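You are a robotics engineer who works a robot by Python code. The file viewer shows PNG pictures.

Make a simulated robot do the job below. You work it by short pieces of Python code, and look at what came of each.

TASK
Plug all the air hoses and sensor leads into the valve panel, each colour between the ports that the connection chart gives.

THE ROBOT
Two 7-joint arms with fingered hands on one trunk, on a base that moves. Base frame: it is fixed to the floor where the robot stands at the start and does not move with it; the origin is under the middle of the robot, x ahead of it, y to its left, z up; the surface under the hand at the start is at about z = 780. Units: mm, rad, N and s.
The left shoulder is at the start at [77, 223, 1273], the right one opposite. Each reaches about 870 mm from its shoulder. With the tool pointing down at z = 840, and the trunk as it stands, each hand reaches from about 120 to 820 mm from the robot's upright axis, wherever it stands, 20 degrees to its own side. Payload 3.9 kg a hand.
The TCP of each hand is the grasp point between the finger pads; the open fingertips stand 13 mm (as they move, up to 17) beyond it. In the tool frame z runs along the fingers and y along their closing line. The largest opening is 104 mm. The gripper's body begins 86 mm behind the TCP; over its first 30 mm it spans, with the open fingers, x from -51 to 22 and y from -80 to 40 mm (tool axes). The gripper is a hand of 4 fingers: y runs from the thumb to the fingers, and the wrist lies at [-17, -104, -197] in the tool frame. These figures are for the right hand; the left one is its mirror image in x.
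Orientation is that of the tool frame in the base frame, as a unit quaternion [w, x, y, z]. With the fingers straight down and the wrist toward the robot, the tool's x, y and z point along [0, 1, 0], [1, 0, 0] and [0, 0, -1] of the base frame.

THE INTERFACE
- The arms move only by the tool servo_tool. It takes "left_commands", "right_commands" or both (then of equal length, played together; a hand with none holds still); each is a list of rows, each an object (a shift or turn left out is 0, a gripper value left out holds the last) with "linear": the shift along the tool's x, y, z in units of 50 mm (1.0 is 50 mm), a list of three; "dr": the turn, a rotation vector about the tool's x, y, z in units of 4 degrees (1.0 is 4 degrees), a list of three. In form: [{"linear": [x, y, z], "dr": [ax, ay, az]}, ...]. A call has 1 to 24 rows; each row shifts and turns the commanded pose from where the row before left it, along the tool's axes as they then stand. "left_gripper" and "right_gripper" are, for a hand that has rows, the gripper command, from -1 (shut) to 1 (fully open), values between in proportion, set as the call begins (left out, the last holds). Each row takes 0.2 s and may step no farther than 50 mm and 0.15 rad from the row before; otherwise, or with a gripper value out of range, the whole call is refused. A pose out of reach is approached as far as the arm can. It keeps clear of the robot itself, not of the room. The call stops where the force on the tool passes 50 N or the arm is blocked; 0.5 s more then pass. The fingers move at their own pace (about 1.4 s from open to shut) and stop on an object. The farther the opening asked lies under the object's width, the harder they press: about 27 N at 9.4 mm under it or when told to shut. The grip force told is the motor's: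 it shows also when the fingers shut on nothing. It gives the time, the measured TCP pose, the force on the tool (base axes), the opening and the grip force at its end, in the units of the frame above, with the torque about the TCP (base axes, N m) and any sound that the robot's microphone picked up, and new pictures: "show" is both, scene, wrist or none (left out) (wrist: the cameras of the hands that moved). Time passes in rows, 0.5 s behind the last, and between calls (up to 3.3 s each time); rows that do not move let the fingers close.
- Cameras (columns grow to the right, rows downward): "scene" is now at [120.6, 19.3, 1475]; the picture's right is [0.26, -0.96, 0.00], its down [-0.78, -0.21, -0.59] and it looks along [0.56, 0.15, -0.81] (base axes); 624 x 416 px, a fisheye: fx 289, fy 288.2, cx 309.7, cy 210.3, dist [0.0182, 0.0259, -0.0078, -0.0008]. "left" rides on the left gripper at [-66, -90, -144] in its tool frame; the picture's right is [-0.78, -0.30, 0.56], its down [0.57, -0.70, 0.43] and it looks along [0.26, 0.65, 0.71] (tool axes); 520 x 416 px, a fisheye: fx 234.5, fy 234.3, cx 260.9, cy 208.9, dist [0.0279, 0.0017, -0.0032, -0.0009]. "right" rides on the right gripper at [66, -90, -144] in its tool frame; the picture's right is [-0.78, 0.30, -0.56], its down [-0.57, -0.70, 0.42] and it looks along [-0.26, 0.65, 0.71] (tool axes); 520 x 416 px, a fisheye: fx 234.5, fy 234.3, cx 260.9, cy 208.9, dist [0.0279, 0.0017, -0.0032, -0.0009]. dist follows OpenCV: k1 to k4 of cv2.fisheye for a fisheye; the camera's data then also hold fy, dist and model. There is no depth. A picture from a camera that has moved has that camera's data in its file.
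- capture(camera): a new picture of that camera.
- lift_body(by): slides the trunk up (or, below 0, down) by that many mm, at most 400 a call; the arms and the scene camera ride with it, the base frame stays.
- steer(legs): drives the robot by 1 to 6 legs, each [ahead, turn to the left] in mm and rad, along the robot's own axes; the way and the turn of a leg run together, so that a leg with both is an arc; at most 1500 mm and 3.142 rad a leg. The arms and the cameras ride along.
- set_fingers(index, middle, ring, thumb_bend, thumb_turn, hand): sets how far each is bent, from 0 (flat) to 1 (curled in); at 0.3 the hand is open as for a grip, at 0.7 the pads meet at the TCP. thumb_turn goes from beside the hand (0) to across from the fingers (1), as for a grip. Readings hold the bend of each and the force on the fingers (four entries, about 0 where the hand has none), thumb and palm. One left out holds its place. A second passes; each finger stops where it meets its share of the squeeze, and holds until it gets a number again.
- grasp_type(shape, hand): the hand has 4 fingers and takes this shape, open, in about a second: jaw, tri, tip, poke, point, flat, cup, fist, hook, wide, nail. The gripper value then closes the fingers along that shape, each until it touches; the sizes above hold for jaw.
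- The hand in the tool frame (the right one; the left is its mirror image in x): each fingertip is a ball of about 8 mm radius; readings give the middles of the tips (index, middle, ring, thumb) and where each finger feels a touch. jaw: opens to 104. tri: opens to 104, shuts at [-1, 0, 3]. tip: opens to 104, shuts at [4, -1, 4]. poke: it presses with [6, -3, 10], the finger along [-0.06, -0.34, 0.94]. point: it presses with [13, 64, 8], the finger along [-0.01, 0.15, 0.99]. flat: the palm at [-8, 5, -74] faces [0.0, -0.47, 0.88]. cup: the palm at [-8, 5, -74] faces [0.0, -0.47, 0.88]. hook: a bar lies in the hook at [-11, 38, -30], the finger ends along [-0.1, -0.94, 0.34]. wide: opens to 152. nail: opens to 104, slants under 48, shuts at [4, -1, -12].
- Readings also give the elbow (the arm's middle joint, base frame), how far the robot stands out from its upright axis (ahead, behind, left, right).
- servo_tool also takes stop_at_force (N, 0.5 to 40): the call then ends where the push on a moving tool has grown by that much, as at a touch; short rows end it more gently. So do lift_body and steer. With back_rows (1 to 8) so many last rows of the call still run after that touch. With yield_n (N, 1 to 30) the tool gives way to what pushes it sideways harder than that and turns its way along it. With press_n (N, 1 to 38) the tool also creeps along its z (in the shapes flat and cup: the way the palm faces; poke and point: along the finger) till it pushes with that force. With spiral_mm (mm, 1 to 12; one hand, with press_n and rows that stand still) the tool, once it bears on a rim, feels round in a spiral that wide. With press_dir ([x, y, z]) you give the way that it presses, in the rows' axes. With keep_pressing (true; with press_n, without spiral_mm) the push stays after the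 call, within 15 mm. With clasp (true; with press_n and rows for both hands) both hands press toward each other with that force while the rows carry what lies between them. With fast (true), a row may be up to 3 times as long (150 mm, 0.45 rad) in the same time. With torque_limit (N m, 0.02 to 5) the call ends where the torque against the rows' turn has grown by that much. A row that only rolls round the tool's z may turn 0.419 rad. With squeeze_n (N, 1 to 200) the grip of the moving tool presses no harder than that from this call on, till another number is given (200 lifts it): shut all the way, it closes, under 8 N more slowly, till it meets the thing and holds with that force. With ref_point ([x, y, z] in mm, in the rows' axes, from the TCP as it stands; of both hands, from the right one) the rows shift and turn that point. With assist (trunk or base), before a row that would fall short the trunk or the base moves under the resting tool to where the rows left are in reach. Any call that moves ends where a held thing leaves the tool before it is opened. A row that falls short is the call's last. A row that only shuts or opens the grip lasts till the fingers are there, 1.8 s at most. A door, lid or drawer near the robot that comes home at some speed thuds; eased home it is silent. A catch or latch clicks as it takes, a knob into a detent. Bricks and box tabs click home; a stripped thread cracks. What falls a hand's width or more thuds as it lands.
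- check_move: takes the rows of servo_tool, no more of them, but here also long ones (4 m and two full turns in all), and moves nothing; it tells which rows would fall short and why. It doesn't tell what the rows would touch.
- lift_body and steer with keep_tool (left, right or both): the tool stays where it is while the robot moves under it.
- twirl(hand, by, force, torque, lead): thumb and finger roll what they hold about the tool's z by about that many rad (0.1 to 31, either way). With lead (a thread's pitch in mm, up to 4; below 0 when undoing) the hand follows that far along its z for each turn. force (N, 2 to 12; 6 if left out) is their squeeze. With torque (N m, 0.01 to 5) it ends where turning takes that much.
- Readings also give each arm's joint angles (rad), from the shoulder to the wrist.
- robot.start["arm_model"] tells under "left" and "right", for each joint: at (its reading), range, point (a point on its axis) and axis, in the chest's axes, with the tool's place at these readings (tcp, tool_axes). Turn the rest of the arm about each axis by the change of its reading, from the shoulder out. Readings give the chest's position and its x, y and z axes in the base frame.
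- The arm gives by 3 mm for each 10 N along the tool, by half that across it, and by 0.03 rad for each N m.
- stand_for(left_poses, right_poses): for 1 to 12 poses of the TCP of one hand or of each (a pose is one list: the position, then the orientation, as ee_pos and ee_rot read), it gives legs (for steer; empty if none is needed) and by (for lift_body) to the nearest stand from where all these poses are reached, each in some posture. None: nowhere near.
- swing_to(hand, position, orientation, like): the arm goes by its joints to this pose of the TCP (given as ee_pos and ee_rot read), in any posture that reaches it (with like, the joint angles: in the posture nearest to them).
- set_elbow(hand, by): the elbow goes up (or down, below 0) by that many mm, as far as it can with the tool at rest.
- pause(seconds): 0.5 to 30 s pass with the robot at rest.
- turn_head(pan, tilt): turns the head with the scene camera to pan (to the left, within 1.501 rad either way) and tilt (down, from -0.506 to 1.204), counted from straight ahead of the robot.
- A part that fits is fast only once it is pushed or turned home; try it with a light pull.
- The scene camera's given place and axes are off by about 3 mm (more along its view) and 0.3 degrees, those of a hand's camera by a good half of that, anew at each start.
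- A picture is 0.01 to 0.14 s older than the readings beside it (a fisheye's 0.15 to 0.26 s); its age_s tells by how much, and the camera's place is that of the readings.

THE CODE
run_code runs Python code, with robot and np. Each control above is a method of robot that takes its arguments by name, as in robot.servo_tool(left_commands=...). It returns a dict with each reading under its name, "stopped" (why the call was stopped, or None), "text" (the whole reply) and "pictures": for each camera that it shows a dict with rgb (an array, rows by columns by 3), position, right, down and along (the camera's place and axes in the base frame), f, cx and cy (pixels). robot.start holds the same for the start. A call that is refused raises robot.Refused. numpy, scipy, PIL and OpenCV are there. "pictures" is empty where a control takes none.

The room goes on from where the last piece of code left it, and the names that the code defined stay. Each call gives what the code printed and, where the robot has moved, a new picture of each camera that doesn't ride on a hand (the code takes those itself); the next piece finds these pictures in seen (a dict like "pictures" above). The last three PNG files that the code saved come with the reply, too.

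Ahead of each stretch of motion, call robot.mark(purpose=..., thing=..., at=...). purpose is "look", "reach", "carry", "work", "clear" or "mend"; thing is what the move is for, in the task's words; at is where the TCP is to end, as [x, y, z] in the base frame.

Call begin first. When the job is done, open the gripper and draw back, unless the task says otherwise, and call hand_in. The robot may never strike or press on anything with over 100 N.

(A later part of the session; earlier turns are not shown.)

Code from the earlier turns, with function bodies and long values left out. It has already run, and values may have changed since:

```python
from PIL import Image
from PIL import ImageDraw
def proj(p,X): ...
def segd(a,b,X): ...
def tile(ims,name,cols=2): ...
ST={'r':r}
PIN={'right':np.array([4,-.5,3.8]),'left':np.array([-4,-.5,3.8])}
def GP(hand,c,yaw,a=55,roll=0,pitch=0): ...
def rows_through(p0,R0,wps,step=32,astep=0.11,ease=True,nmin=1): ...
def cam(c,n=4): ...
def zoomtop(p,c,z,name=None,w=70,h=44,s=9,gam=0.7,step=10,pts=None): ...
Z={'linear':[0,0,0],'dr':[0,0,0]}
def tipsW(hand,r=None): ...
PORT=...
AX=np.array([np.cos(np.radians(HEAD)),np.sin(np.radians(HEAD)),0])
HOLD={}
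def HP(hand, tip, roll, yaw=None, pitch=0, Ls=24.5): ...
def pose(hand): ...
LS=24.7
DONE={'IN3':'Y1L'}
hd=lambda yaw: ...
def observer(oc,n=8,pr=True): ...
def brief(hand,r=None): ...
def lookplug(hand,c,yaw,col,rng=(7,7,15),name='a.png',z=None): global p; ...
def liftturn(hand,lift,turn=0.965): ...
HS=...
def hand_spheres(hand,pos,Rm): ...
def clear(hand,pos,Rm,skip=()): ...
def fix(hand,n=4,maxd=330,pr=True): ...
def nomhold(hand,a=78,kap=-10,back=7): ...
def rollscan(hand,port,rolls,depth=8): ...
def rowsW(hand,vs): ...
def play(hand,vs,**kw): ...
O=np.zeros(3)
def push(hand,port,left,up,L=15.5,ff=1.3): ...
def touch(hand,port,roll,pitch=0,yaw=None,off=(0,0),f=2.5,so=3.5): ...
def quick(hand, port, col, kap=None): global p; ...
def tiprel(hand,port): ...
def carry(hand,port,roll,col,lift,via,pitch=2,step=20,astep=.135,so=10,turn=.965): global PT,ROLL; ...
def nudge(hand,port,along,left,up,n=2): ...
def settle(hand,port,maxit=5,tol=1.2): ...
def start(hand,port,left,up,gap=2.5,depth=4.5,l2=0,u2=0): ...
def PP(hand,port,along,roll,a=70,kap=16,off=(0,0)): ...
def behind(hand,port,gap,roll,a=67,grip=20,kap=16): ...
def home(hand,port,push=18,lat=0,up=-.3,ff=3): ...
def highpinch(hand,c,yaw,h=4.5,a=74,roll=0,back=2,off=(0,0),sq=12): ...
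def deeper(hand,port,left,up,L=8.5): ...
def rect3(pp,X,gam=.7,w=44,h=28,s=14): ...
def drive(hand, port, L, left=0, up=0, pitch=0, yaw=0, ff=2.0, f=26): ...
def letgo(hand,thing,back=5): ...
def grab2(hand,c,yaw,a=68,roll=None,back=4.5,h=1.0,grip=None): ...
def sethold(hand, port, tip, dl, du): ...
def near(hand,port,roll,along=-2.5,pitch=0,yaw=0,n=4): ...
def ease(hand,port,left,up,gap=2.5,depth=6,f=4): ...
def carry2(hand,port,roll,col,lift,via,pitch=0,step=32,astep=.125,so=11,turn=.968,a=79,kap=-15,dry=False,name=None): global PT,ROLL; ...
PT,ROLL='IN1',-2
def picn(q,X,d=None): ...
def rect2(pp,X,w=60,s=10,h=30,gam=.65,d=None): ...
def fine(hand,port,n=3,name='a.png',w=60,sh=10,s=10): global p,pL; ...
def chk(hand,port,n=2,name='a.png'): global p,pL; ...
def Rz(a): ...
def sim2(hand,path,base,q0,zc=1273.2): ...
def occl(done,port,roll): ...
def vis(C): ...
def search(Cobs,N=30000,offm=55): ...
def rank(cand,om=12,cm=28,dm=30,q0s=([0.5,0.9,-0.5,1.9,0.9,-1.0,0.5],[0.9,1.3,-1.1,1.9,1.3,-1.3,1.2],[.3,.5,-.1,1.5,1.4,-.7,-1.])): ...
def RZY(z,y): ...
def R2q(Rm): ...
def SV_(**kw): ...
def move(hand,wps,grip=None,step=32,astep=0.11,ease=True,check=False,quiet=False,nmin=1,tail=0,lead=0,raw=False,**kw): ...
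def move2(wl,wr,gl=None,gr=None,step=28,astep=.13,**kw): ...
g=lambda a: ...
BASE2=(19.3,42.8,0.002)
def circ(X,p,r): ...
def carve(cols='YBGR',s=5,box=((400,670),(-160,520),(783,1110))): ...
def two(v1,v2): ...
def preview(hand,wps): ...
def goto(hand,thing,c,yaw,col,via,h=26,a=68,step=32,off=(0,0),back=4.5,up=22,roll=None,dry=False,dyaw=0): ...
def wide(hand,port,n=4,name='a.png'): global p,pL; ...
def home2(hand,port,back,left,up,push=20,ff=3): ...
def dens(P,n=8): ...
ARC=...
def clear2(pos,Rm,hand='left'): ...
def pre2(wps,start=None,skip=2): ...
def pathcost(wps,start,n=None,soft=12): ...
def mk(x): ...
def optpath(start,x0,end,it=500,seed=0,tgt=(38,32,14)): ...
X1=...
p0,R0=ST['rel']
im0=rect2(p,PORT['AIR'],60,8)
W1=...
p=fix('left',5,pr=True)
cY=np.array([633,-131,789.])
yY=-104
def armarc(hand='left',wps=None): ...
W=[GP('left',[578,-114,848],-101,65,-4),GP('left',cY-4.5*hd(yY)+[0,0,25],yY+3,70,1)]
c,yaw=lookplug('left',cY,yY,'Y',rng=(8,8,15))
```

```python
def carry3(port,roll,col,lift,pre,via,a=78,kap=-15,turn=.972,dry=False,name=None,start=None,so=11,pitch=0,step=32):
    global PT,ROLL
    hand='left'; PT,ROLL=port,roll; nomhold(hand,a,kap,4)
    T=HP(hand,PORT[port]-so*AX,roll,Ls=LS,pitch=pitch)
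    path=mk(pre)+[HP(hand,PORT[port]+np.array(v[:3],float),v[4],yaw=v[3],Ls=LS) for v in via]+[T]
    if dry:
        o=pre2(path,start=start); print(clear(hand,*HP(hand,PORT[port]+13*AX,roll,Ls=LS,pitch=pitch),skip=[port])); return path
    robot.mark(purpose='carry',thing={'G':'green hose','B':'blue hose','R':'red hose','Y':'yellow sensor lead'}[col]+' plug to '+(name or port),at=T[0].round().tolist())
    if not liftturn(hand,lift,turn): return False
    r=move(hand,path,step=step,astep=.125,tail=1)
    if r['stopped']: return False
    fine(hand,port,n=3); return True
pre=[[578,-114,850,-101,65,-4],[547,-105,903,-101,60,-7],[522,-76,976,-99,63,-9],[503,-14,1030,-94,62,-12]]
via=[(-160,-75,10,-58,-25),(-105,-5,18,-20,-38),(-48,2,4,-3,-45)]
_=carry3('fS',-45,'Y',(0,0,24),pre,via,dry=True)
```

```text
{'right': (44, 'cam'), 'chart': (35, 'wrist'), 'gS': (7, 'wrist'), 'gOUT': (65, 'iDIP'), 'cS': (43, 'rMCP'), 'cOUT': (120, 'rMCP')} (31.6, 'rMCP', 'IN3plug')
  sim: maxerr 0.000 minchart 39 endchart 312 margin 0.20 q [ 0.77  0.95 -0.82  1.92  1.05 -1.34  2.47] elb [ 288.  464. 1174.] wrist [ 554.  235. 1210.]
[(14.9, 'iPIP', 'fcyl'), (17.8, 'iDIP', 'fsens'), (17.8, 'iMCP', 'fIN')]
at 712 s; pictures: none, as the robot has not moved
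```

```python
ok=grab2('left',c,yaw+1,a=69,h=2.2)
if ok: print(carry3('fS',-45,'Y',(-6,2,24),pre,via,name='FEED SENSOR',step=28))
```

```text
down: tips z [790.0, 790.2] F [0.36, 0.06, 0.07]
closed: w 5.7 [25.1, 0.0, 0.0, 0.1, 25.9, 0.1] [[-4.8, 3.2, -12.6], None, None, [0.5, -9.1, -14.4]] F [0.0, -0.09, 0.13]
t 718.3 pinch [628.0, -126.3, 813.1] F [-0.28, 0.03, -0.15] tips [-8.2, 8.7, -11.3] [-14.2, -16.1, -14.1] ff [23.5, 0.0, 0.0, 0.1, 23.1, 0.0] q [0.98, 0.08, -1.48, 0.93, 0.45, -0.65, 1.65] elb [340.0, 220.0, 1109.0]
   > left_touch: [[-10.0, 4.2, -10.6], -, -, [-11.5, -11.0, -12.9]]
   > stops so far: 1
t 724.7 pinch [639.9, 166.4, 1025.2] F [-0.5, -0.8, -0.2] tips [-8.2, 8.7, -11.3] [-15.8, -16.8, -14.2] ff [23.5, 0.0, 0.0, 0.0, 23.4, 0.1] q [0.83, 0.99, -0.87, 1.9, 1.1, -1.31, 2.48] elb [294.0, 465.0, 1187.0]
   > left_touch: [[-9.4, 4.5, -12.2], -, -, [-11.9, -10.7, -13.2]]
   > stops so far: 1
   err [ 2.7 -1.8 -1.2] [ 0.1  0.3 -0.5]
true-reading [-3.1  0.8  0.9] [-0.06  0.01  0.14]
tip rel. mouth: along -11.3 left -1.3 up -0.6 | yaw -0.4 pitch -0.3
pic up = left 0.98 up -0.21
pic up = left 0.16 up 0.99
F [-0.5, -0.8, -0.2] mid [-33.9  -1.9  -0.6]
True
at 725 s; pictures: scene, a.png
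```

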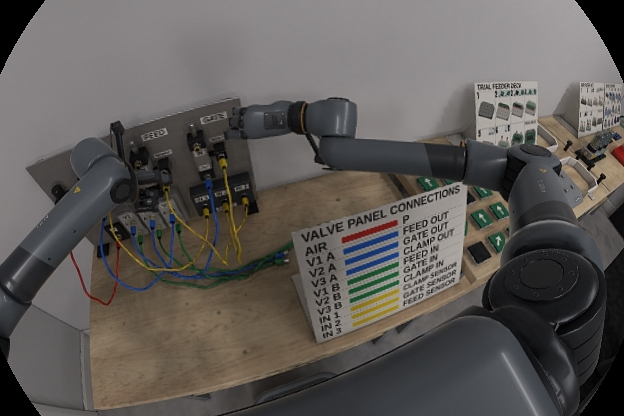

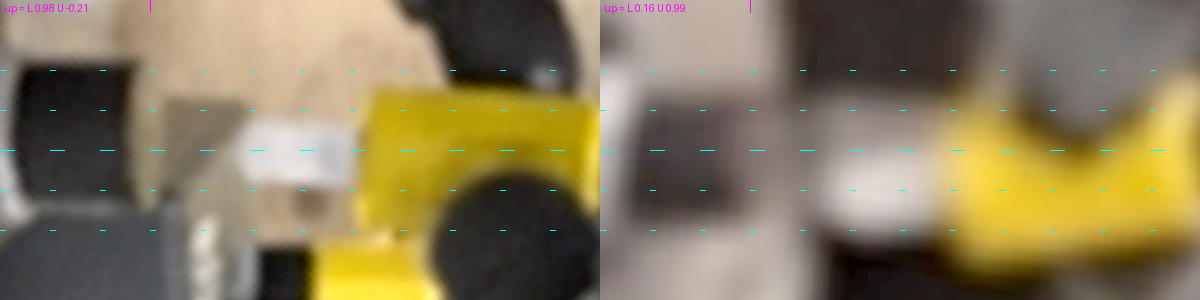

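```python
l,u=two(-1.8,-3.3); sl,su=two(2,-4.5); print(l,u,sl,su)
sethold('left','fS',(-10.3,l,u),sl,su)
near('left','fS',-45,along=-3.0,pitch=0,n=4)
```

```text
-2.4830764861368633 -2.94737824936421 1.0206388497565972 -4.7181639484427595
hold c [-13.7  -3.9 -10.3] a 76.1 kappa -19.3
[(13.7, 'iPIP', 'fcyl'), (17.4, 'iDIP', 'fsens'), (19.5, 'iPIP', 'fOUT')]
true-reading [-1.8  0.3  0.2] [-0.15  0.11 -0.05]
tip rel. mouth: along -3.1 left 1.2 up 0.6 | yaw 0.2 pitch -0.1
pic up = left 0.97 up -0.25
pic up = left 0.16 up 0.99
F [0.9, -0.3, -0.2] mid [-28.2   2.6   1.4]
at 726 s; pictures: scene, a.png
```

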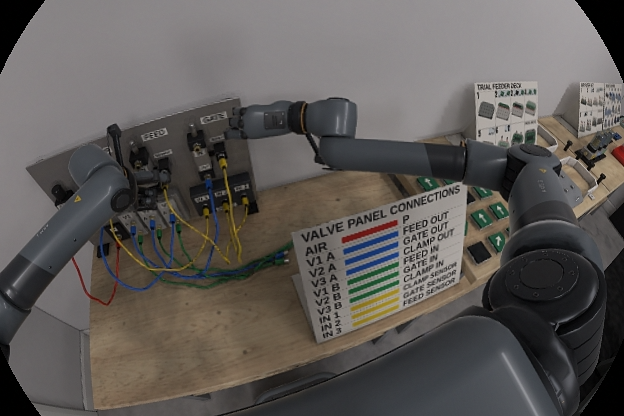

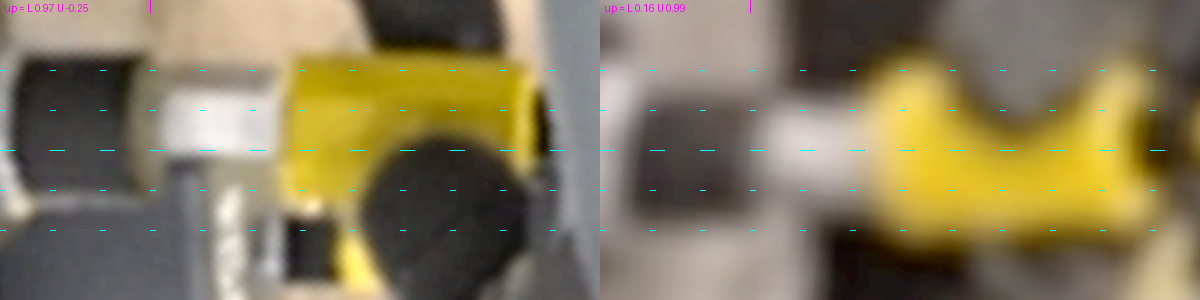

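```python
r=ease('left','fS',-0.4,-0.6,gap=2.2,depth=5,f=4)
```

```text
t 727.3 pinch [652.2, 170.2, 1027.3] F [-2.9, -0.1, -0.9] tips [-8.2, 8.7, -11.3] [-15.8, -16.8, -14.2] ff [25.6, 0.1, 0.1, 0.0, 24.1, 0.0] q [0.8, 0.99, -0.87, 1.9, 1.03, -1.23, 2.45] elb [286.0, 466.0, 1181.0]
   > left_touch: [[-9.2, 3.8, -10.7], -, -, [-13.2, -11.4, -12.6]]
   > stops so far: 1
true-reading [-2.2  0.1  0.1] [-0.07  0.12  0.04]
tip rel. mouth: along 2.6 left 0.6 up 1.1 | yaw 0.3 pitch -0.1
pic up = left 0.97 up -0.24
pic up = left 0.16 up 0.99
F [-2.9, -0.1, -0.9] mid [-22.1   2.2   2. ]
at 727 s; pictures: scene, a.png
```

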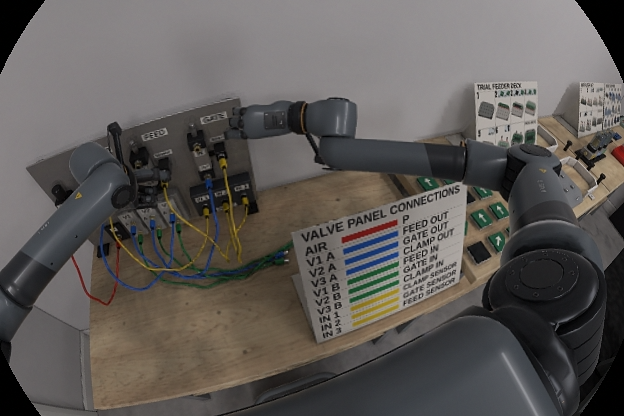

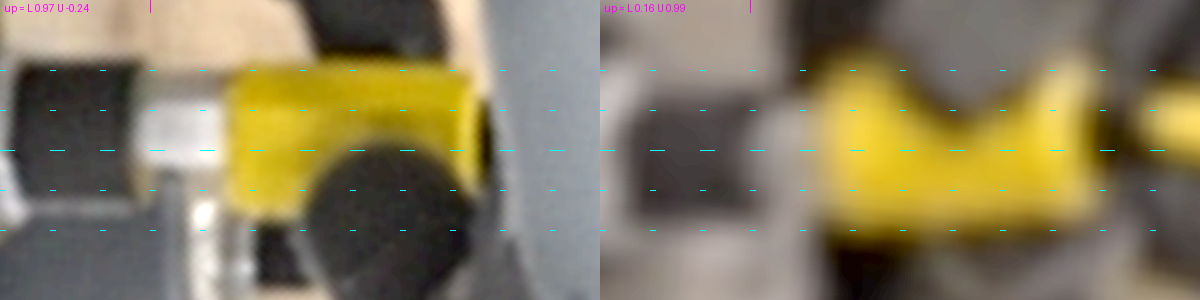

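```python
r=drive('left','fS',15.5,left=0.1,up=-0.8,pitch=2)
```

```text
t 729.2 pinch [663.1, 169.2, 1024.2] F [-17.7, 2.9, -3.0] tips [-8.2, 8.7, -11.3] [-14.5, -16.4, -13.8] ff [31.5, 0.1, 0.0, 0.1, 27.6, 0.0] q [0.82, 0.97, -0.9, 1.86, 1.0, -1.19, 2.45] elb [295.0, 462.0, 1185.0]
   > left_touch: [[-9.3, 3.8, -11.2], -, -, [-12.3, -11.4, -12.6]]
   > heard: snap
   > stops so far: 1
true-reading [-2.4  0.9  1. ] [-0.02  0.05  0.2 ]
pic up = left 0.97 up -0.24
pic up = left 0.16 up 0.99
mid [-11.8   1.4  -1.5]
at 729 s; pictures: scene, a.png
```

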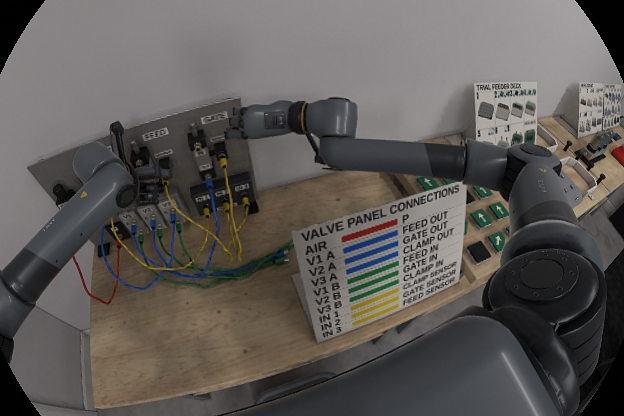

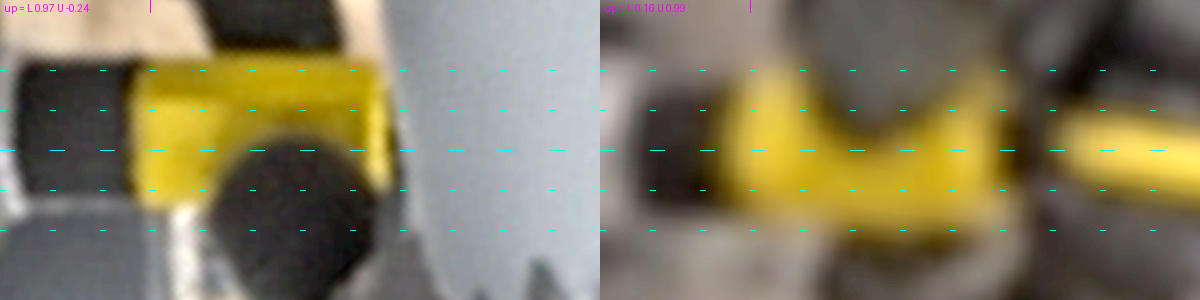

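```python
DONE['fS']='Y1R'
ARC['fS']=dens([(650,166,1030),(580,150,1012),(525,110,965),(500,60,900),(520,20,850)])
p0,R0=pose('left')
W=[(p0-30*AX-22*R0[:,2],R0),GP('left',[565,165,1068],-30,68,-30),GP('left',[510,80,1052],-78,62,-14)]+mk(X1[:3])+[GP('left',[572,-125,850],-92,62,-6),GP('left',[575,-132,818],-88,64,-6)]
o=pre2(W)
ST['rel']=letgo('left','yellow sensor lead at FEED SENSOR')
robot.mark(purpose='reach',thing='green hose of V3 B, free plug',at=[575,-134,805])
r=move('left',W,step=34,astep=.135)
p=fix('left',5,pr=True)
zoomtop(p,[565,-125],789,w=130,h=130,s=6,step=10).save('a.png'); print([t.round(1) for t in tipsW('left')],p['position'])
```

```text
{'right': (34, 'cam'), 'chart': (27, 'wrist'), 'gS': (13, 'rPIP'), 'gOUT': (75, 'rPIP'), 'cS': (32, 'rMCP'), 'cOUT': (110, 'rMCP'), 'fS': (18, 'ttip')} (26.5, 'wrist', 'chart')
  sim: maxerr 0.000 minchart 27 endchart 27 margin 0.19 q [ 0.91  0.13 -1.46  1.16  0.39 -0.91  1.99] elb [ 324.  239. 1095.] wrist [485. -54. 994.]
t 730.2 pinch [665.1, 168.1, 1026.1] F [-3.16, 1.65, -0.64] tips [-8.4, 19.4, -12.5] [-8.7, -24.4, -13.0] ff [0.0, 0.0, 0.0, 0.0, 0.1, 0.0] q [0.82, 0.98, -0.9, 1.86, 1.0, -1.19, 2.45] elb [292.0, 465.0, 1182.0]
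   > stops so far: 1
t 735.3 pinch [572.7, -133.1, 816.3] F [0.7, 0.1, 0.5] tips [-8.9, 20.0, -10.9] [0.0, -22.0, -14.0] ff [0.0, 0.0, 0.1, 0.0, 0.0, 0.0] q [0.9, 0.14, -1.46, 1.19, 0.36, -0.92, 2.01] elb [328.0, 244.0, 1089.0]
   > stops so far: 1
   err [-2.2 -1.2 -1.7] [-0.4 -0.1 -0.1]
['IN1l', 'IN2l', 'IN3l', 'k2'] pnp n=4 [ 0.07 -0.13 -0.01] [-0.3 -0.4 -1.5] res [0.1 0.1 0.1 0. ]
true-reading [-1.9  1.5  1.3] [ 0.15 -0.03  0.03]
[array([ 594.8, -132.3,  812.4]), array([ 552.3, -132.3,  819.6])] [ 515.52119374 -145.12621077  975.56864541]
at 735 s; pictures: scene, a.png
```

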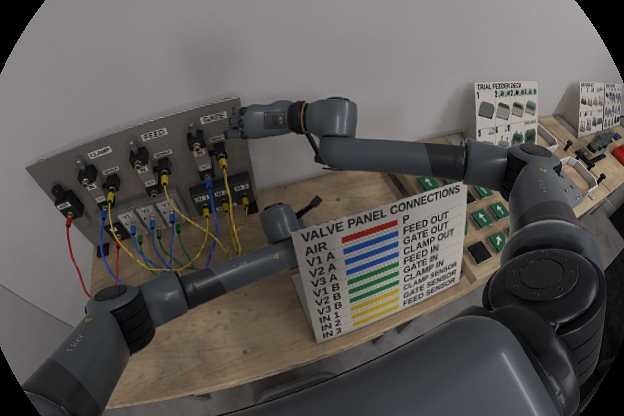

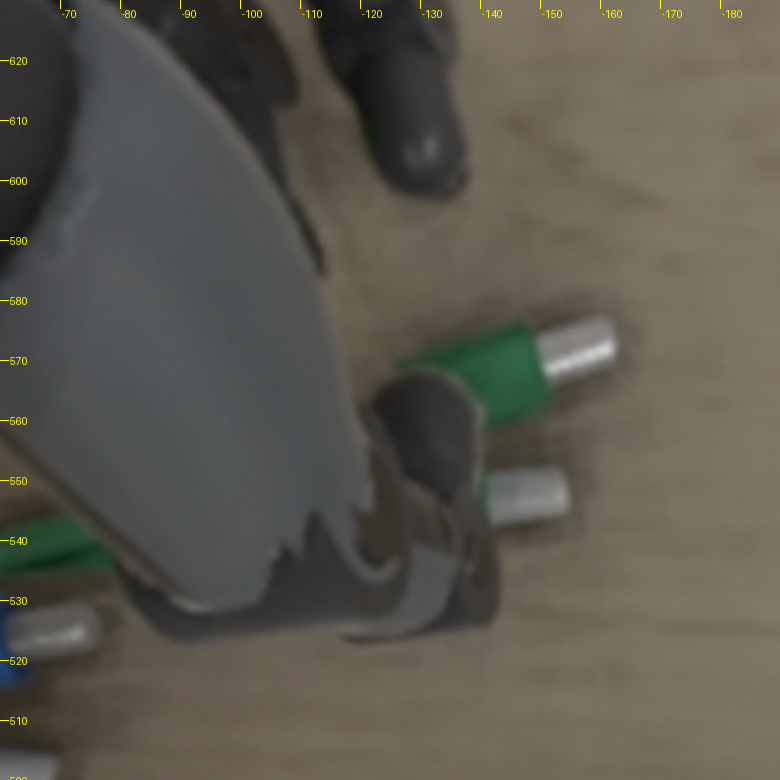

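```python
robot.mark(purpose='work',thing='green plug of V3 B, slid clear of its neighbour',at=[620,-138,786])
r=play('left',[[4,-5,-8],[1,-1,-5],[0,0,-3.5],[0,0,-2.5]],stop_at_force=2.5); print([t.round(1) for t in tipsW('left')])
r=play('left',[[5,0,0],[8,0,0],[8,0,-.3]],stop_at_force=6); print([t.round(1) for t in tipsW('left')])
p=fix('left',3,pr=False)
zoomtop(p,[580,-125],789,w=130,h=130,s=6,step=10).save('a.png')
```

```text
t 736.9 pinch [578.5, -138.7, 802.0] F [-0.2, -0.6, -0.1] tips [-8.9, 20.0, -10.9] [0.0, -22.0, -14.0] ff [0.1, 0.0, 0.0, 0.0, 0.5, 0.0] q [0.9, 0.08, -1.46, 1.08, 0.37, -0.87, 2.0] elb [325.0, 228.0, 1090.0]
   > left_touch: [-, -, -, [5.3, -14.9, -4.8]]
   > stops so far: 1
   > stopped in row 4 (left hand): the force on the tool changed by as much as was asked; the commanded pose now li
[array([ 600.6, -137.9,  798.1]), array([ 558.1, -137.9,  805.3])]
t 738.1 pinch [600.0, -137.5, 802.6] F [-0.5, 0.5, 0.3] tips [-8.9, 20.0, -10.9] [0.9, -22.0, -13.5] ff [0.0, 0.0, 0.0, 0.0, 0.1, 0.0] q [0.93, 0.04, -1.45, 0.98, 0.42, -0.82, 1.94] elb [324.0, 217.0, 1095.0]
   > stops so far: 1
[array([ 622. , -136.7,  798.7]), array([ 579.3, -136.2,  805.1])]
true-reading [-2.   1.3  0.6] [-0.01  0.07  0.21]
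at 738 s; pictures: scene, a.png
```

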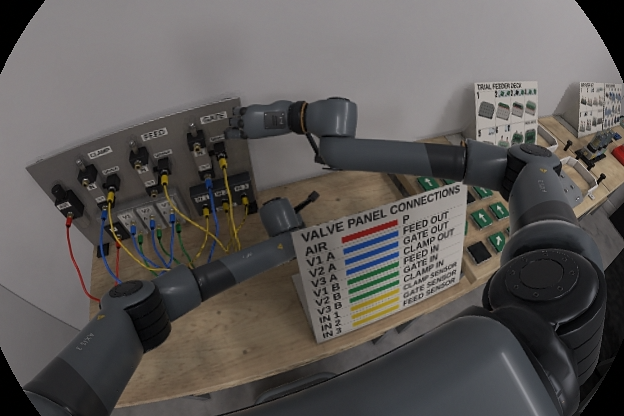

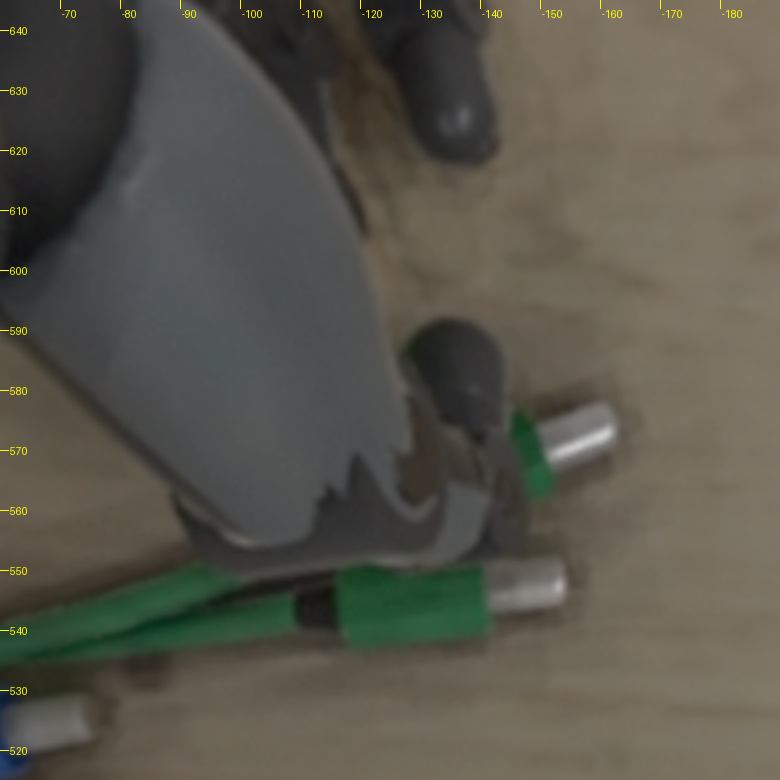

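```python
robot.mark(purpose='mend',thing='green plug of V3 B, slid clear of its neighbour',at=[620,-138,786])
r=play('left',[[-12,0,1.5],[-9.5,0,0],[0,0,-3.5],[1,0,-3],O]); print([t.round(1) for t in tipsW('left')])
if r['left_force'][2]<9:
    r=play('left',[[5,0,-.3],[8,0,0],[8,0,0],[6,0,-.5]],stop_at_force=9); print([t.round(1) for t in tipsW('left')])
p=fix('left',3,pr=False)
zoomtop(p,[580,-125],789,w=130,h=130,s=6,step=10).save('a.png')
```

```text
t 739.2 pinch [578.6, -137.0, 800.6] F [-1.2, 0.4, 4.0] tips [-8.9, 20.0, -10.9] [-1.2, -21.0, -14.5] ff [0.0, 0.0, 0.1, 0.1, 4.6, 0.1] q [0.88, 0.08, -1.45, 1.07, 0.35, -0.86, 1.99] elb [319.0, 226.0, 1087.0]
   > left_touch: [-, -, -, [3.2, -14.0, -7.2]]
   > stops so far: 1
[array([ 600.7, -136.2,  796.7]), array([ 559.6, -136.8,  804.6])]
t 740.9 pinch [607.1, -136.9, 797.3] F [0.3, -0.4, 0.7] tips [-8.9, 20.0, -10.9] [0.5, -22.2, -12.9] ff [0.1, 0.1, 0.1, 0.1, 0.0, 0.0] q [0.92, 0.01, -1.44, 0.91, 0.43, -0.78, 1.92] elb [322.0, 206.0, 1093.0]
   > stops so far: 1
[array([ 629.1, -136.1,  793.4]), array([ 586.2, -136.3,  799.5])]
true-reading [-1.8  0.4 -0.1] [ 0.26 -0.08  0.04]
at 741 s; pictures: scene, a.png
```

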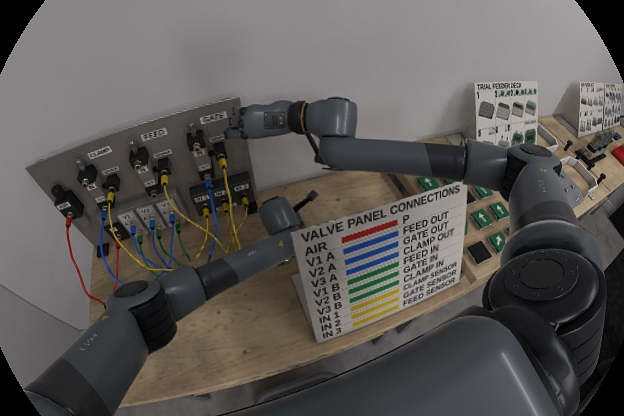

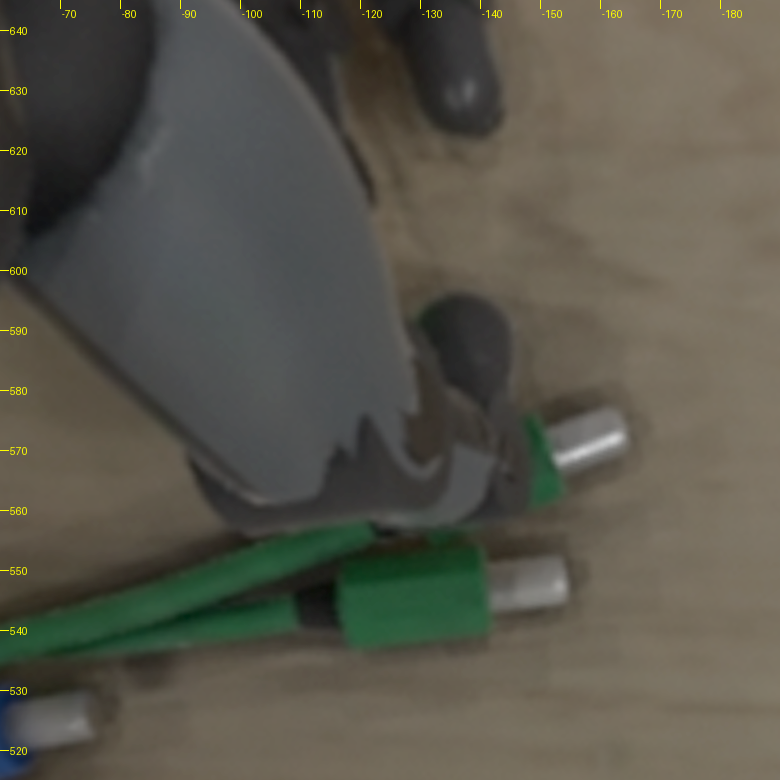

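```python
cA=np.array([565.2,-140.5,789.5]); yA=-72.5; cBg=np.array([545.5,-129,789.5]); yB=-86
def capsd(C,Rr,a,b,r):
    u=b-a; L=np.linalg.norm(u); u=u/L; t=np.clip((C-a)@u,0,L); return np.linalg.norm(C-a-t[:,None]*u,axis=1)-Rr-r
for yw,a,ro in [(-88,64,-4),(-88,68,-4),(-92,68,-2),(-85,66,-5),(-95,70,0)]:
    X=cA+19*hd(yA)+[0,0,3]; T=GP('left',X,yw,a,ro); C,Rr=hand_spheres('left',*T); nm=list(HS)
    k=[i for i,n in enumerate(nm) if n[0] in 'mr']
    dA=capsd(C[k],Rr[k],cA+10*hd(yA),cA-10*hd(yA),7.5).min(); dH=capsd(C[k],Rr[k],cA-12*hd(yA),np.array([538,-65,793.]),3.8).min(); dB=capsd(C[k],Rr[k],cBg+10*hd(yB),cBg-10*hd(yB),7.5).min()
    print(yw,a,ro,'A %.1f hose %.1f B %.1f'%(dA,dH,dB),'low',(C[:,2]-Rr)[[0,1,6,11,12]].round(1),end=' ')
    q=np.array(ST['r']['left_joint angles']); _,pp=rows_through(*pose('left'),[T]); o,q,Pw=sim2('left',pp,BASE2,q,ST['r']['chest position'][2]); print(o[-1].round(2),q[3].round(2),clear2(*T)['chart'])
```

```text
-88 64 -4 A 1.8 hose 3.7 B 12.1 low [784.9 783.5 790.8 790.4 795.3] [ 0.   13.46  0.38] 0.95 (40, 'wrist')
-88 68 -4 A 2.7 hose 5.3 B 13.3 low [784.8 783.8 792.5 789.8 794.3] [0.   5.8  0.34] 0.91 (39, 'wrist')
-92 68 -2 A 3.7 hose 7.5 B 15.8 low [785.2 784.9 792.8 789.3 793.2] [ 0.   10.03  0.37] 0.94 (39, 'wrist')
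-85 66 -5 A 1.4 hose 2.6 B 10.6 low [784.7 783.1 791.5 790.3 795.4] [0.   5.81 0.34] 0.92 (38, 'wrist')
-95 70 0 A 4.9 hose 9.7 B 18.2 low [785.5 786.1 793.9 788.6 791.5] [0.   8.79 0.37] 0.94 (38, 'wrist')
at 741 s; pictures: none, as the robot has not moved
```

```python
robot.mark(purpose='mend',thing='green plug of V3 B, by its pin',at=[571,-161,781])
r=move('left',[GP('left',[596,-143,809],-89,64,-4),GP('left',[571.5,-160,806],-90,64,-3)],grip=16,step=14,raw=True,tail=1)
p=fix('left',4,pr=False)
zoomtop(p,[565,-145],790,w=80,h=80,s=9,step=10).save('a.png'); P_,R_=pose('left'); ft=np.array(ST['r']['left_fingertips']); print([(P_+R_@ft[k]).round(1) for k in (0,3)],p['position'])
```

```text
t 742.3 pinch [572.4, -163.7, 806.4] F [-0.5, -0.5, -0.4] tips [-10.1, 15.4, -11.5] [-0.6, -16.2, -13.7] ff [0.1, 0.0, 0.0, 0.0, 0.0, 0.1] q [0.9, 0.02, -1.48, 1.03, 0.3, -0.86, 2.02] elb [318.0, 210.0, 1086.0]
   > stops so far: 1
   err [ 0.9 -3.7  0.4] [ 0.1  0.2 -0.1]
true-reading [1.  4.4 0.1] [ 0.07 -0.15  0.26]
[array([ 591.5, -160.8,  805.4]), array([ 558.7, -157.5,  808. ])] [ 509.86324566 -172.26615256  961.36792342]
at 742 s; pictures: scene, a.png
```

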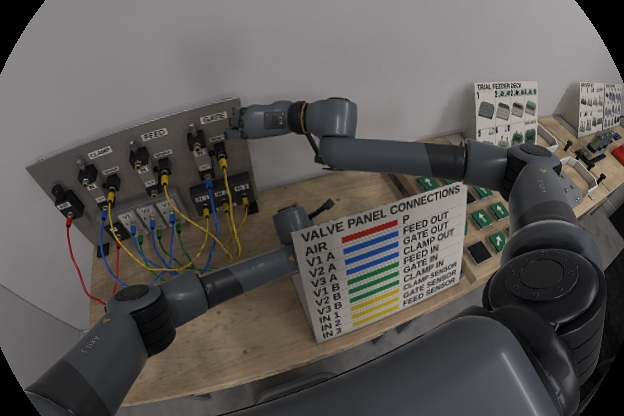

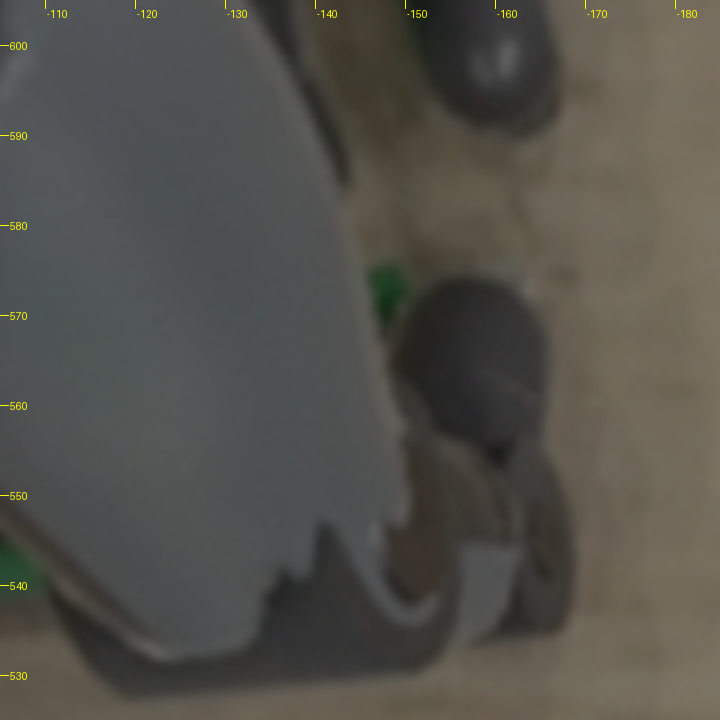

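```python
r=play('left',[[-1.3,-2,-6],[0,0,-5.5],[0,0,-3],O],stop_at_force=6); print([t.round(1) for t in tipsW('left')])
r=SV_(left_commands=[Z]*3,left_gripper=-1,squeeze_n=9); brief('left'); print(r['left_grip_width'])
if r['left_finger forces'][0]>2.5:
    r=play('left',[[3,0,4],[12,0,2],[16,0,0],[14,0,-2],[5,0,-3],O])
p=fix('left',3,pr=False)
zoomtop(p,[590,-130],790,w=130,h=130,s=6,step=10).save('a.png')
```

```text
t 743.3 pinch [570.8, -163.5, 790.9] F [1.1, -0.4, 2.3] tips [-10.1, 15.4, -11.5] [-0.6, -16.2, -13.7] ff [0.0, 2.6, 0.0, 0.0, 0.1, 0.0] q [0.89, -0.01, -1.5, 0.96, 0.29, -0.82, 2.02] elb [312.0, 200.0, 1087.0]
   > left_touch: [-, [13.8, -0.4, -23.3], -, -]
   > stops so far: 1
[array([ 588.8, -165.1,  789.8]), array([ 556.1, -161.7,  792.4])]
t 744.9 pinch [570.0, -163.7, 791.7] F [0.53, -0.45, 1.9] tips [-7.5, 6.1, -13.1] [0.2, -11.3, -13.7] ff [4.6, 0.0, 0.1, 0.0, 5.1, 0.0] q [0.88, -0.01, -1.5, 0.96, 0.29, -0.82, 2.02] elb [313.0, 203.0, 1084.0]
   > left_touch: [[-3.7, 2.2, -12.3], -, -, [2.0, -4.9, -11.8]]
   > stops so far: 1
3.6
t 746.0 pinch [577.9, -162.7, 795.1] F [0.1, -0.7, 0.4] tips [-6.2, 3.2, -12.2] [0.0, -6.9, -14.0] ff [0.1, 0.0, 0.0, 0.0, 0.1, 0.1] q [0.89, -0.02, -1.48, 0.94, 0.3, -0.81, 2.0] elb [315.0, 199.0, 1087.0]
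   > stops so far: 1
   > stopped in row 3 (left hand): the held thing left the tool; the commanded pose is now the measured one
true-reading [-0.8  2.1 -0.7] [ 0.05 -0.05  0.14]
at 746 s; pictures: scene, a.png
```

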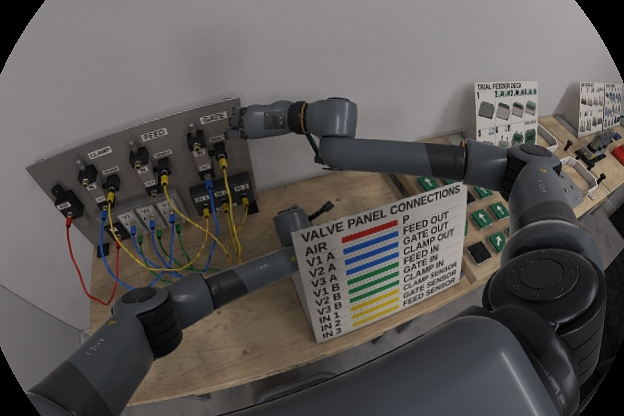

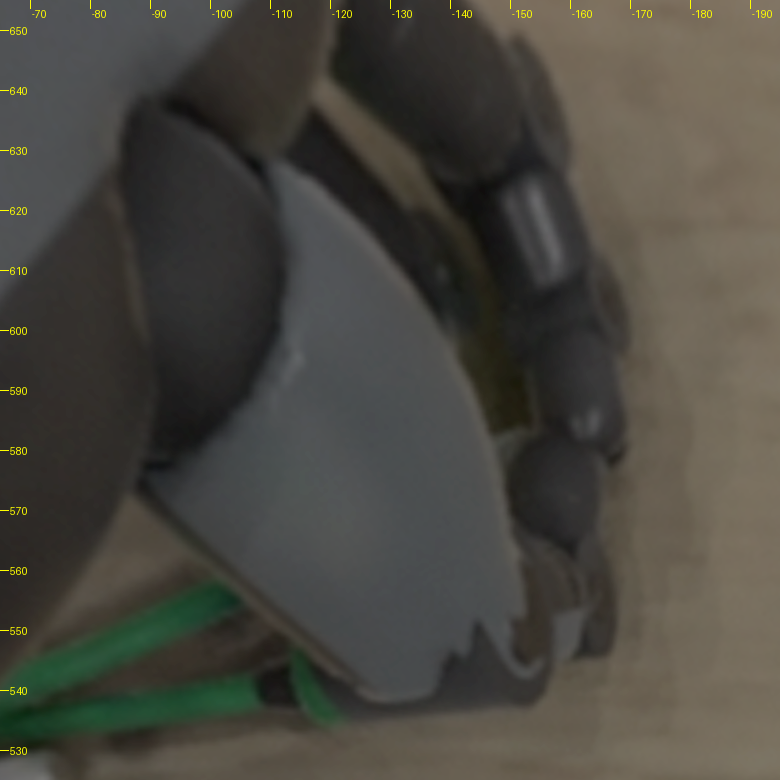

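```python
r=move('left',[GP('left',[579,-160,808],-90,64,-3),GP('left',[580,-124,816],-86,64,-3)],grip=21,step=13,raw=True,tail=1)
p=fix('left',4,pr=False)
zoomtop(p,[565,-130],790,w=100,h=100,s=7.5,step=10).save('a.png'); P_,R_=pose('left'); ft=np.array(ST['r']['left_fingertips']); print([(P_+R_@ft[k]).round(1) for k in (0,3)],p['position'])
```

```text
t 747.5 pinch [582.5, -123.6, 817.8] F [-0.1, -0.1, 0.4] tips [-9.1, 16.5, -11.9] [-0.4, -19.3, -14.3] ff [0.1, 0.1, 0.0, 0.0, 0.0, 0.1] q [0.87, 0.14, -1.44, 1.18, 0.27, -0.93, 2.05] elb [321.0, 248.0, 1084.0]
   > stops so far: 1
   err [2.5 0.4 1.8] [ 0.2  0.  -0.1]
true-reading [-2.2 -4.  -0.3] [-0.12  0.1  -0.31]
[array([ 599.3, -126.8,  816.2]), array([ 562.5, -127.1,  819.9])] [ 517.91708955 -144.11638588  972.45401795]
at 748 s; pictures: scene, a.png
```

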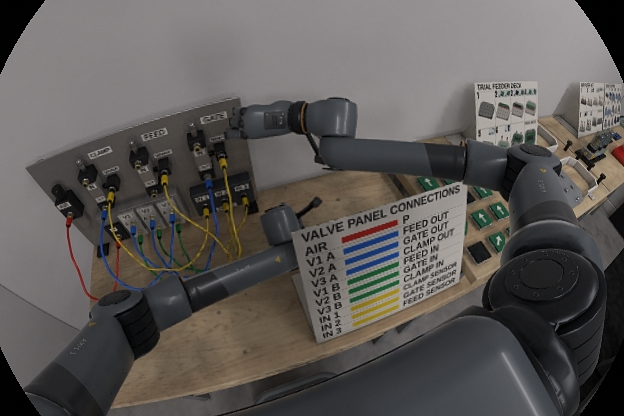

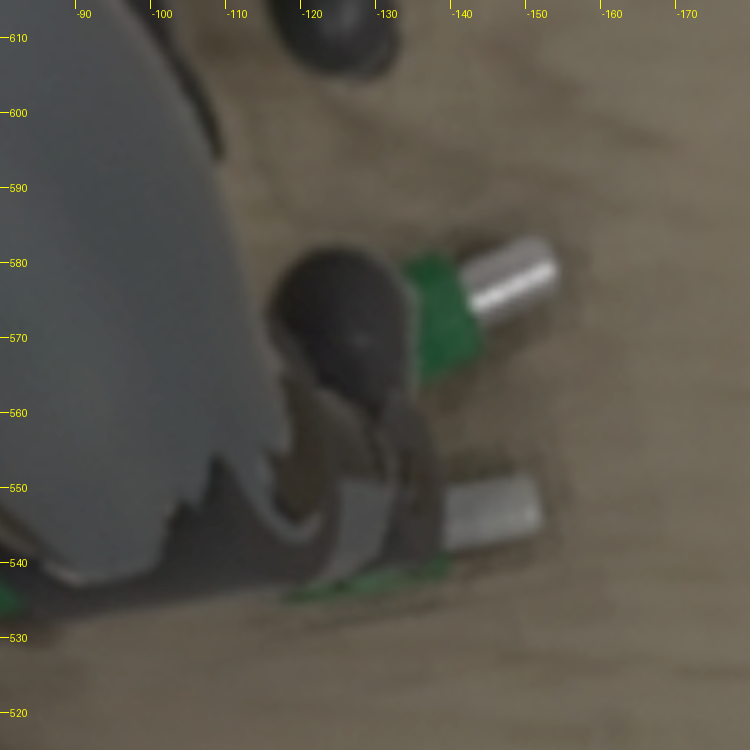

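```python
def TH(X,yaw,a,roll):   # pose that puts the thumb tip at X
    T=GP('left',[0,0,0],yaw,a,roll); ft=np.array(ST['r']['left_fingertips'][3]); return np.array(X,float)-T[1]@ft,T[1]
W=[TH([557,-133,808],-85,65,-5),TH([557.3,-133,799.5],-85,65,-5),TH([565,-132,798.5],-82,66,-5),TH([574,-130.5,797.5],-77,67,-3),TH([582,-129,793.5],-73,68,0)]
o=pre2(W,skip=0)
robot.mark(purpose='reach',thing='green hose of V3 B, free plug',at=W[-1][0].round().tolist())
r=move('left',W,step=6,astep=.06,raw=True,tail=1,stop_at_force=9,ease=False)
p=fix('left',4,pr=False)
zoomtop(p,[575,-130],790,w=100,h=100,s=7.5,step=10).save('a.png'); P_,R_=pose('left'); ft=np.array(ST['r']['left_fingertips']); print([(P_+R_@ft[k]).round(1) for k in (0,3)],p['position'])
```

```text
{'right': (68, 'cam'), 'chart': (32, 'wrist'), 'gS': (42, 'wrist'), 'gOUT': (118, 'wrist'), 'cS': (191, 'flange'), 'cOUT': (300, 'wrist'), 'fS': (74, 'flange')} (32.3, 'wrist', 'chart')
  sim: maxerr 0.000 minchart 10 endchart 10 margin 0.34 q [ 0.88 -0.06 -1.47  0.87  0.2  -1.02  2.23] elb [ 307.  188. 1084.] wrist [479. -90. 963.]
t 750.0 pinch [599.1, -123.6, 788.9] F [-0.8, -0.1, 0.4] tips [-9.1, 16.5, -11.9] [-0.9, -19.3, -12.9] ff [0.0, 0.5, 0.0, 0.0, 0.7, 0.0] q [0.88, -0.05, -1.48, 0.88, 0.21, -1.02, 2.24] elb [312.0, 194.0, 1086.0]
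   > left_touch: [-, [10.8, -2.3, -23.0], -, [3.0, -12.0, -9.2]]
   > stops so far: 1
   err [-0.4  1.7 -3.1] [ 0.1 -0.1  0.1]
true-reading [-0.7  0.7 -0.1] [-0.19 -0.16  0.13]
[array([ 616.6, -117.5,  788.5]), array([ 581.2, -127.5,  789.1])] [ 536.05972787 -165.4288042   938.74899554]
at 750 s; pictures: scene, a.png
```

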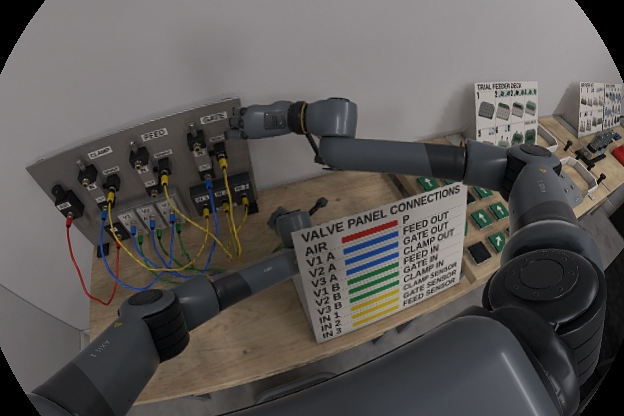

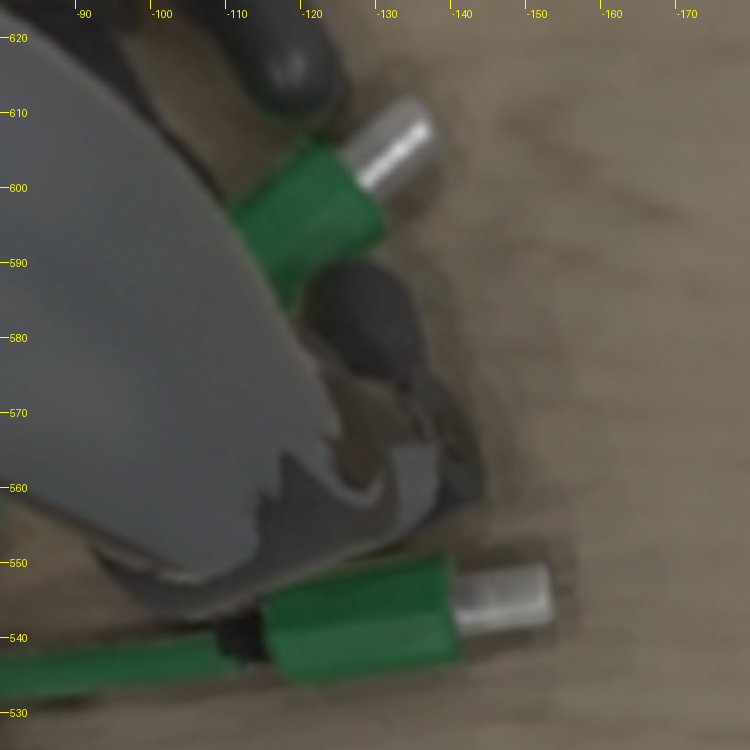

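```python
Tg=GP('left',[591.3,-116.5,791.8],-66,67,0)
p0,R0=pose('left'); W=[(p0+[0,0,3.5],R0),Tg]
o=pre2(W,skip=0)
r=move('left',W,step=6,astep=.06,raw=True,tail=2,ease=False,quiet=True); print([t.round(1) for t in tipsW('left')],r['left_mean force'])
r=SV_(left_commands=[Z]*4,left_gripper=-1,squeeze_n=200); brief('left'); print(r['left_grip_width'])
if r['left_finger forces'][0]>5:
    robot.mark(purpose='carry',thing='green hose plug to CLAMP IN',at=(PORT['cIN']-35*AX).round().tolist())
    r=play('left',[[0,1,8],[0,3,12],O])
p=fix('left',4,pr=False); P_,R_=pose('left'); X=P_+R_@PIN['left']
zoomtop(p,X,X[2]-1,w=80,h=80,s=8,step=10).save('a.png')
```

```text
{'right': (80, 'wrist'), 'chart': (35, 'wrist'), 'gS': (71, 'wrist'), 'gOUT': (144, 'flange'), 'cS': (181, 'rMCP'), 'cOUT': (306, 'rMCP'), 'fS': (72, 'palm')} (34.6, 'wrist', 'chart')
  sim: maxerr 0.000 minchart 3 endchart 3 margin 0.34 q [ 0.85 -0.06 -1.47  0.91  0.17 -1.11  2.35] elb [ 303.  191. 1079.] wrist [466. -93. 961.]
[array([ 611.2, -108.8,  793.6]), array([ 577. , -122.7,  794.1])] [0.08, -0.21, 0.01]
t 752.8 pinch [594.3, -117.0, 795.0] F [0.07, -0.06, 0.85] tips [-8.6, 10.0, -12.0] [0.0, -13.7, -13.7] ff [20.1, 0.0, 0.1, 0.0, 19.8, 0.0] q [0.92, -0.04, -1.55, 0.93, 0.26, -1.11, 2.4] elb [315.0, 194.0, 1091.0]
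   > left_touch: [[-2.7, 6.4, -5.3], -, -, [-0.8, -9.2, -6.9]]
   > stops so far: 1
8.6
t 753.6 pinch [593.9, -111.8, 815.5] F [0.4, 0.3, 0.4] tips [-8.6, 10.0, -12.0] [0.0, -13.7, -13.7] ff [19.1, 0.1, 0.0, 0.1, 19.2, 0.0] q [0.95, 0.03, -1.54, 1.06, 0.28, -1.17, 2.4] elb [330.0, 208.0, 1100.0]
   > left_touch: [[-3.0, 5.2, -4.9], -, -, [-0.9, -9.5, -6.0]]
   > stops so far: 1
true-reading [-1.6  1.2 -3. ] [0.17 0.31 0.03]
at 754 s; pictures: scene, a.png
```

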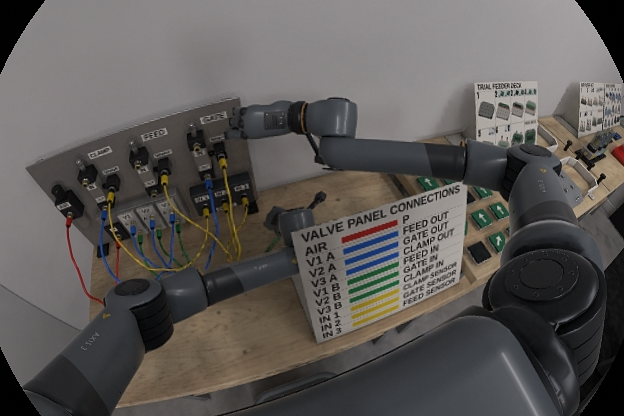

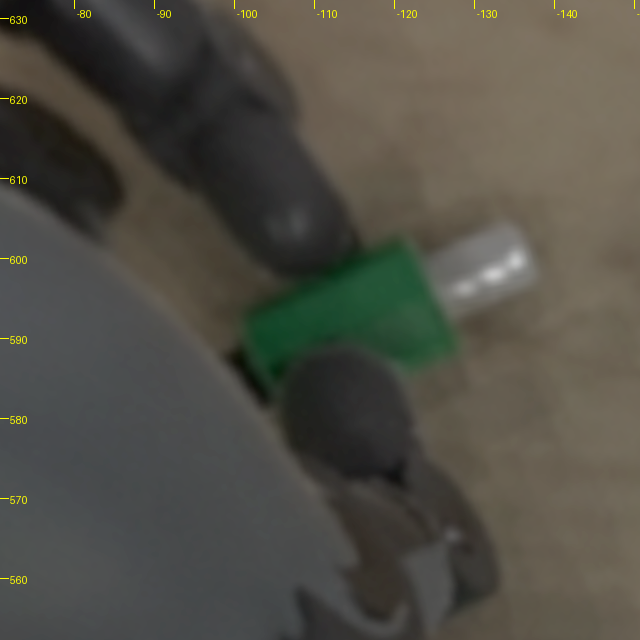

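```python
ps=cam('scene',4); pr=observer('right',4,pr=False)
im=g(ps['rgb']).crop((60,130,320,330)).resize((1040,800),Image.LANCZOS); d=ImageDraw.Draw(im)
for k,A in ARC.items():
    uv=(proj(ps,A)-[60,130]+.5)*4; d.line([tuple(a) for a in uv],fill=(255,0,255))
im.save('s.png')
im=g(pr['rgb']).crop((0,0,300,240)).resize((900,720),Image.LANCZOS); d=ImageDraw.Draw(im)
for k,A in ARC.items():
    uv=(proj(pr,A)+.5)*3; d.line([tuple(a) for a in uv],fill=(255,0,255))
im.save('b.png')
im=g(p['rgb']).resize((1040,832),Image.LANCZOS); d=ImageDraw.Draw(im)
for k,A in ARC.items():
    uv=(proj(p,A)+.5)*2; d.line([tuple(a) for a in uv],fill=(255,0,255))
im.save('a.png')
```

```text
at 754 s; pictures: s.png, b.png, a.png
```

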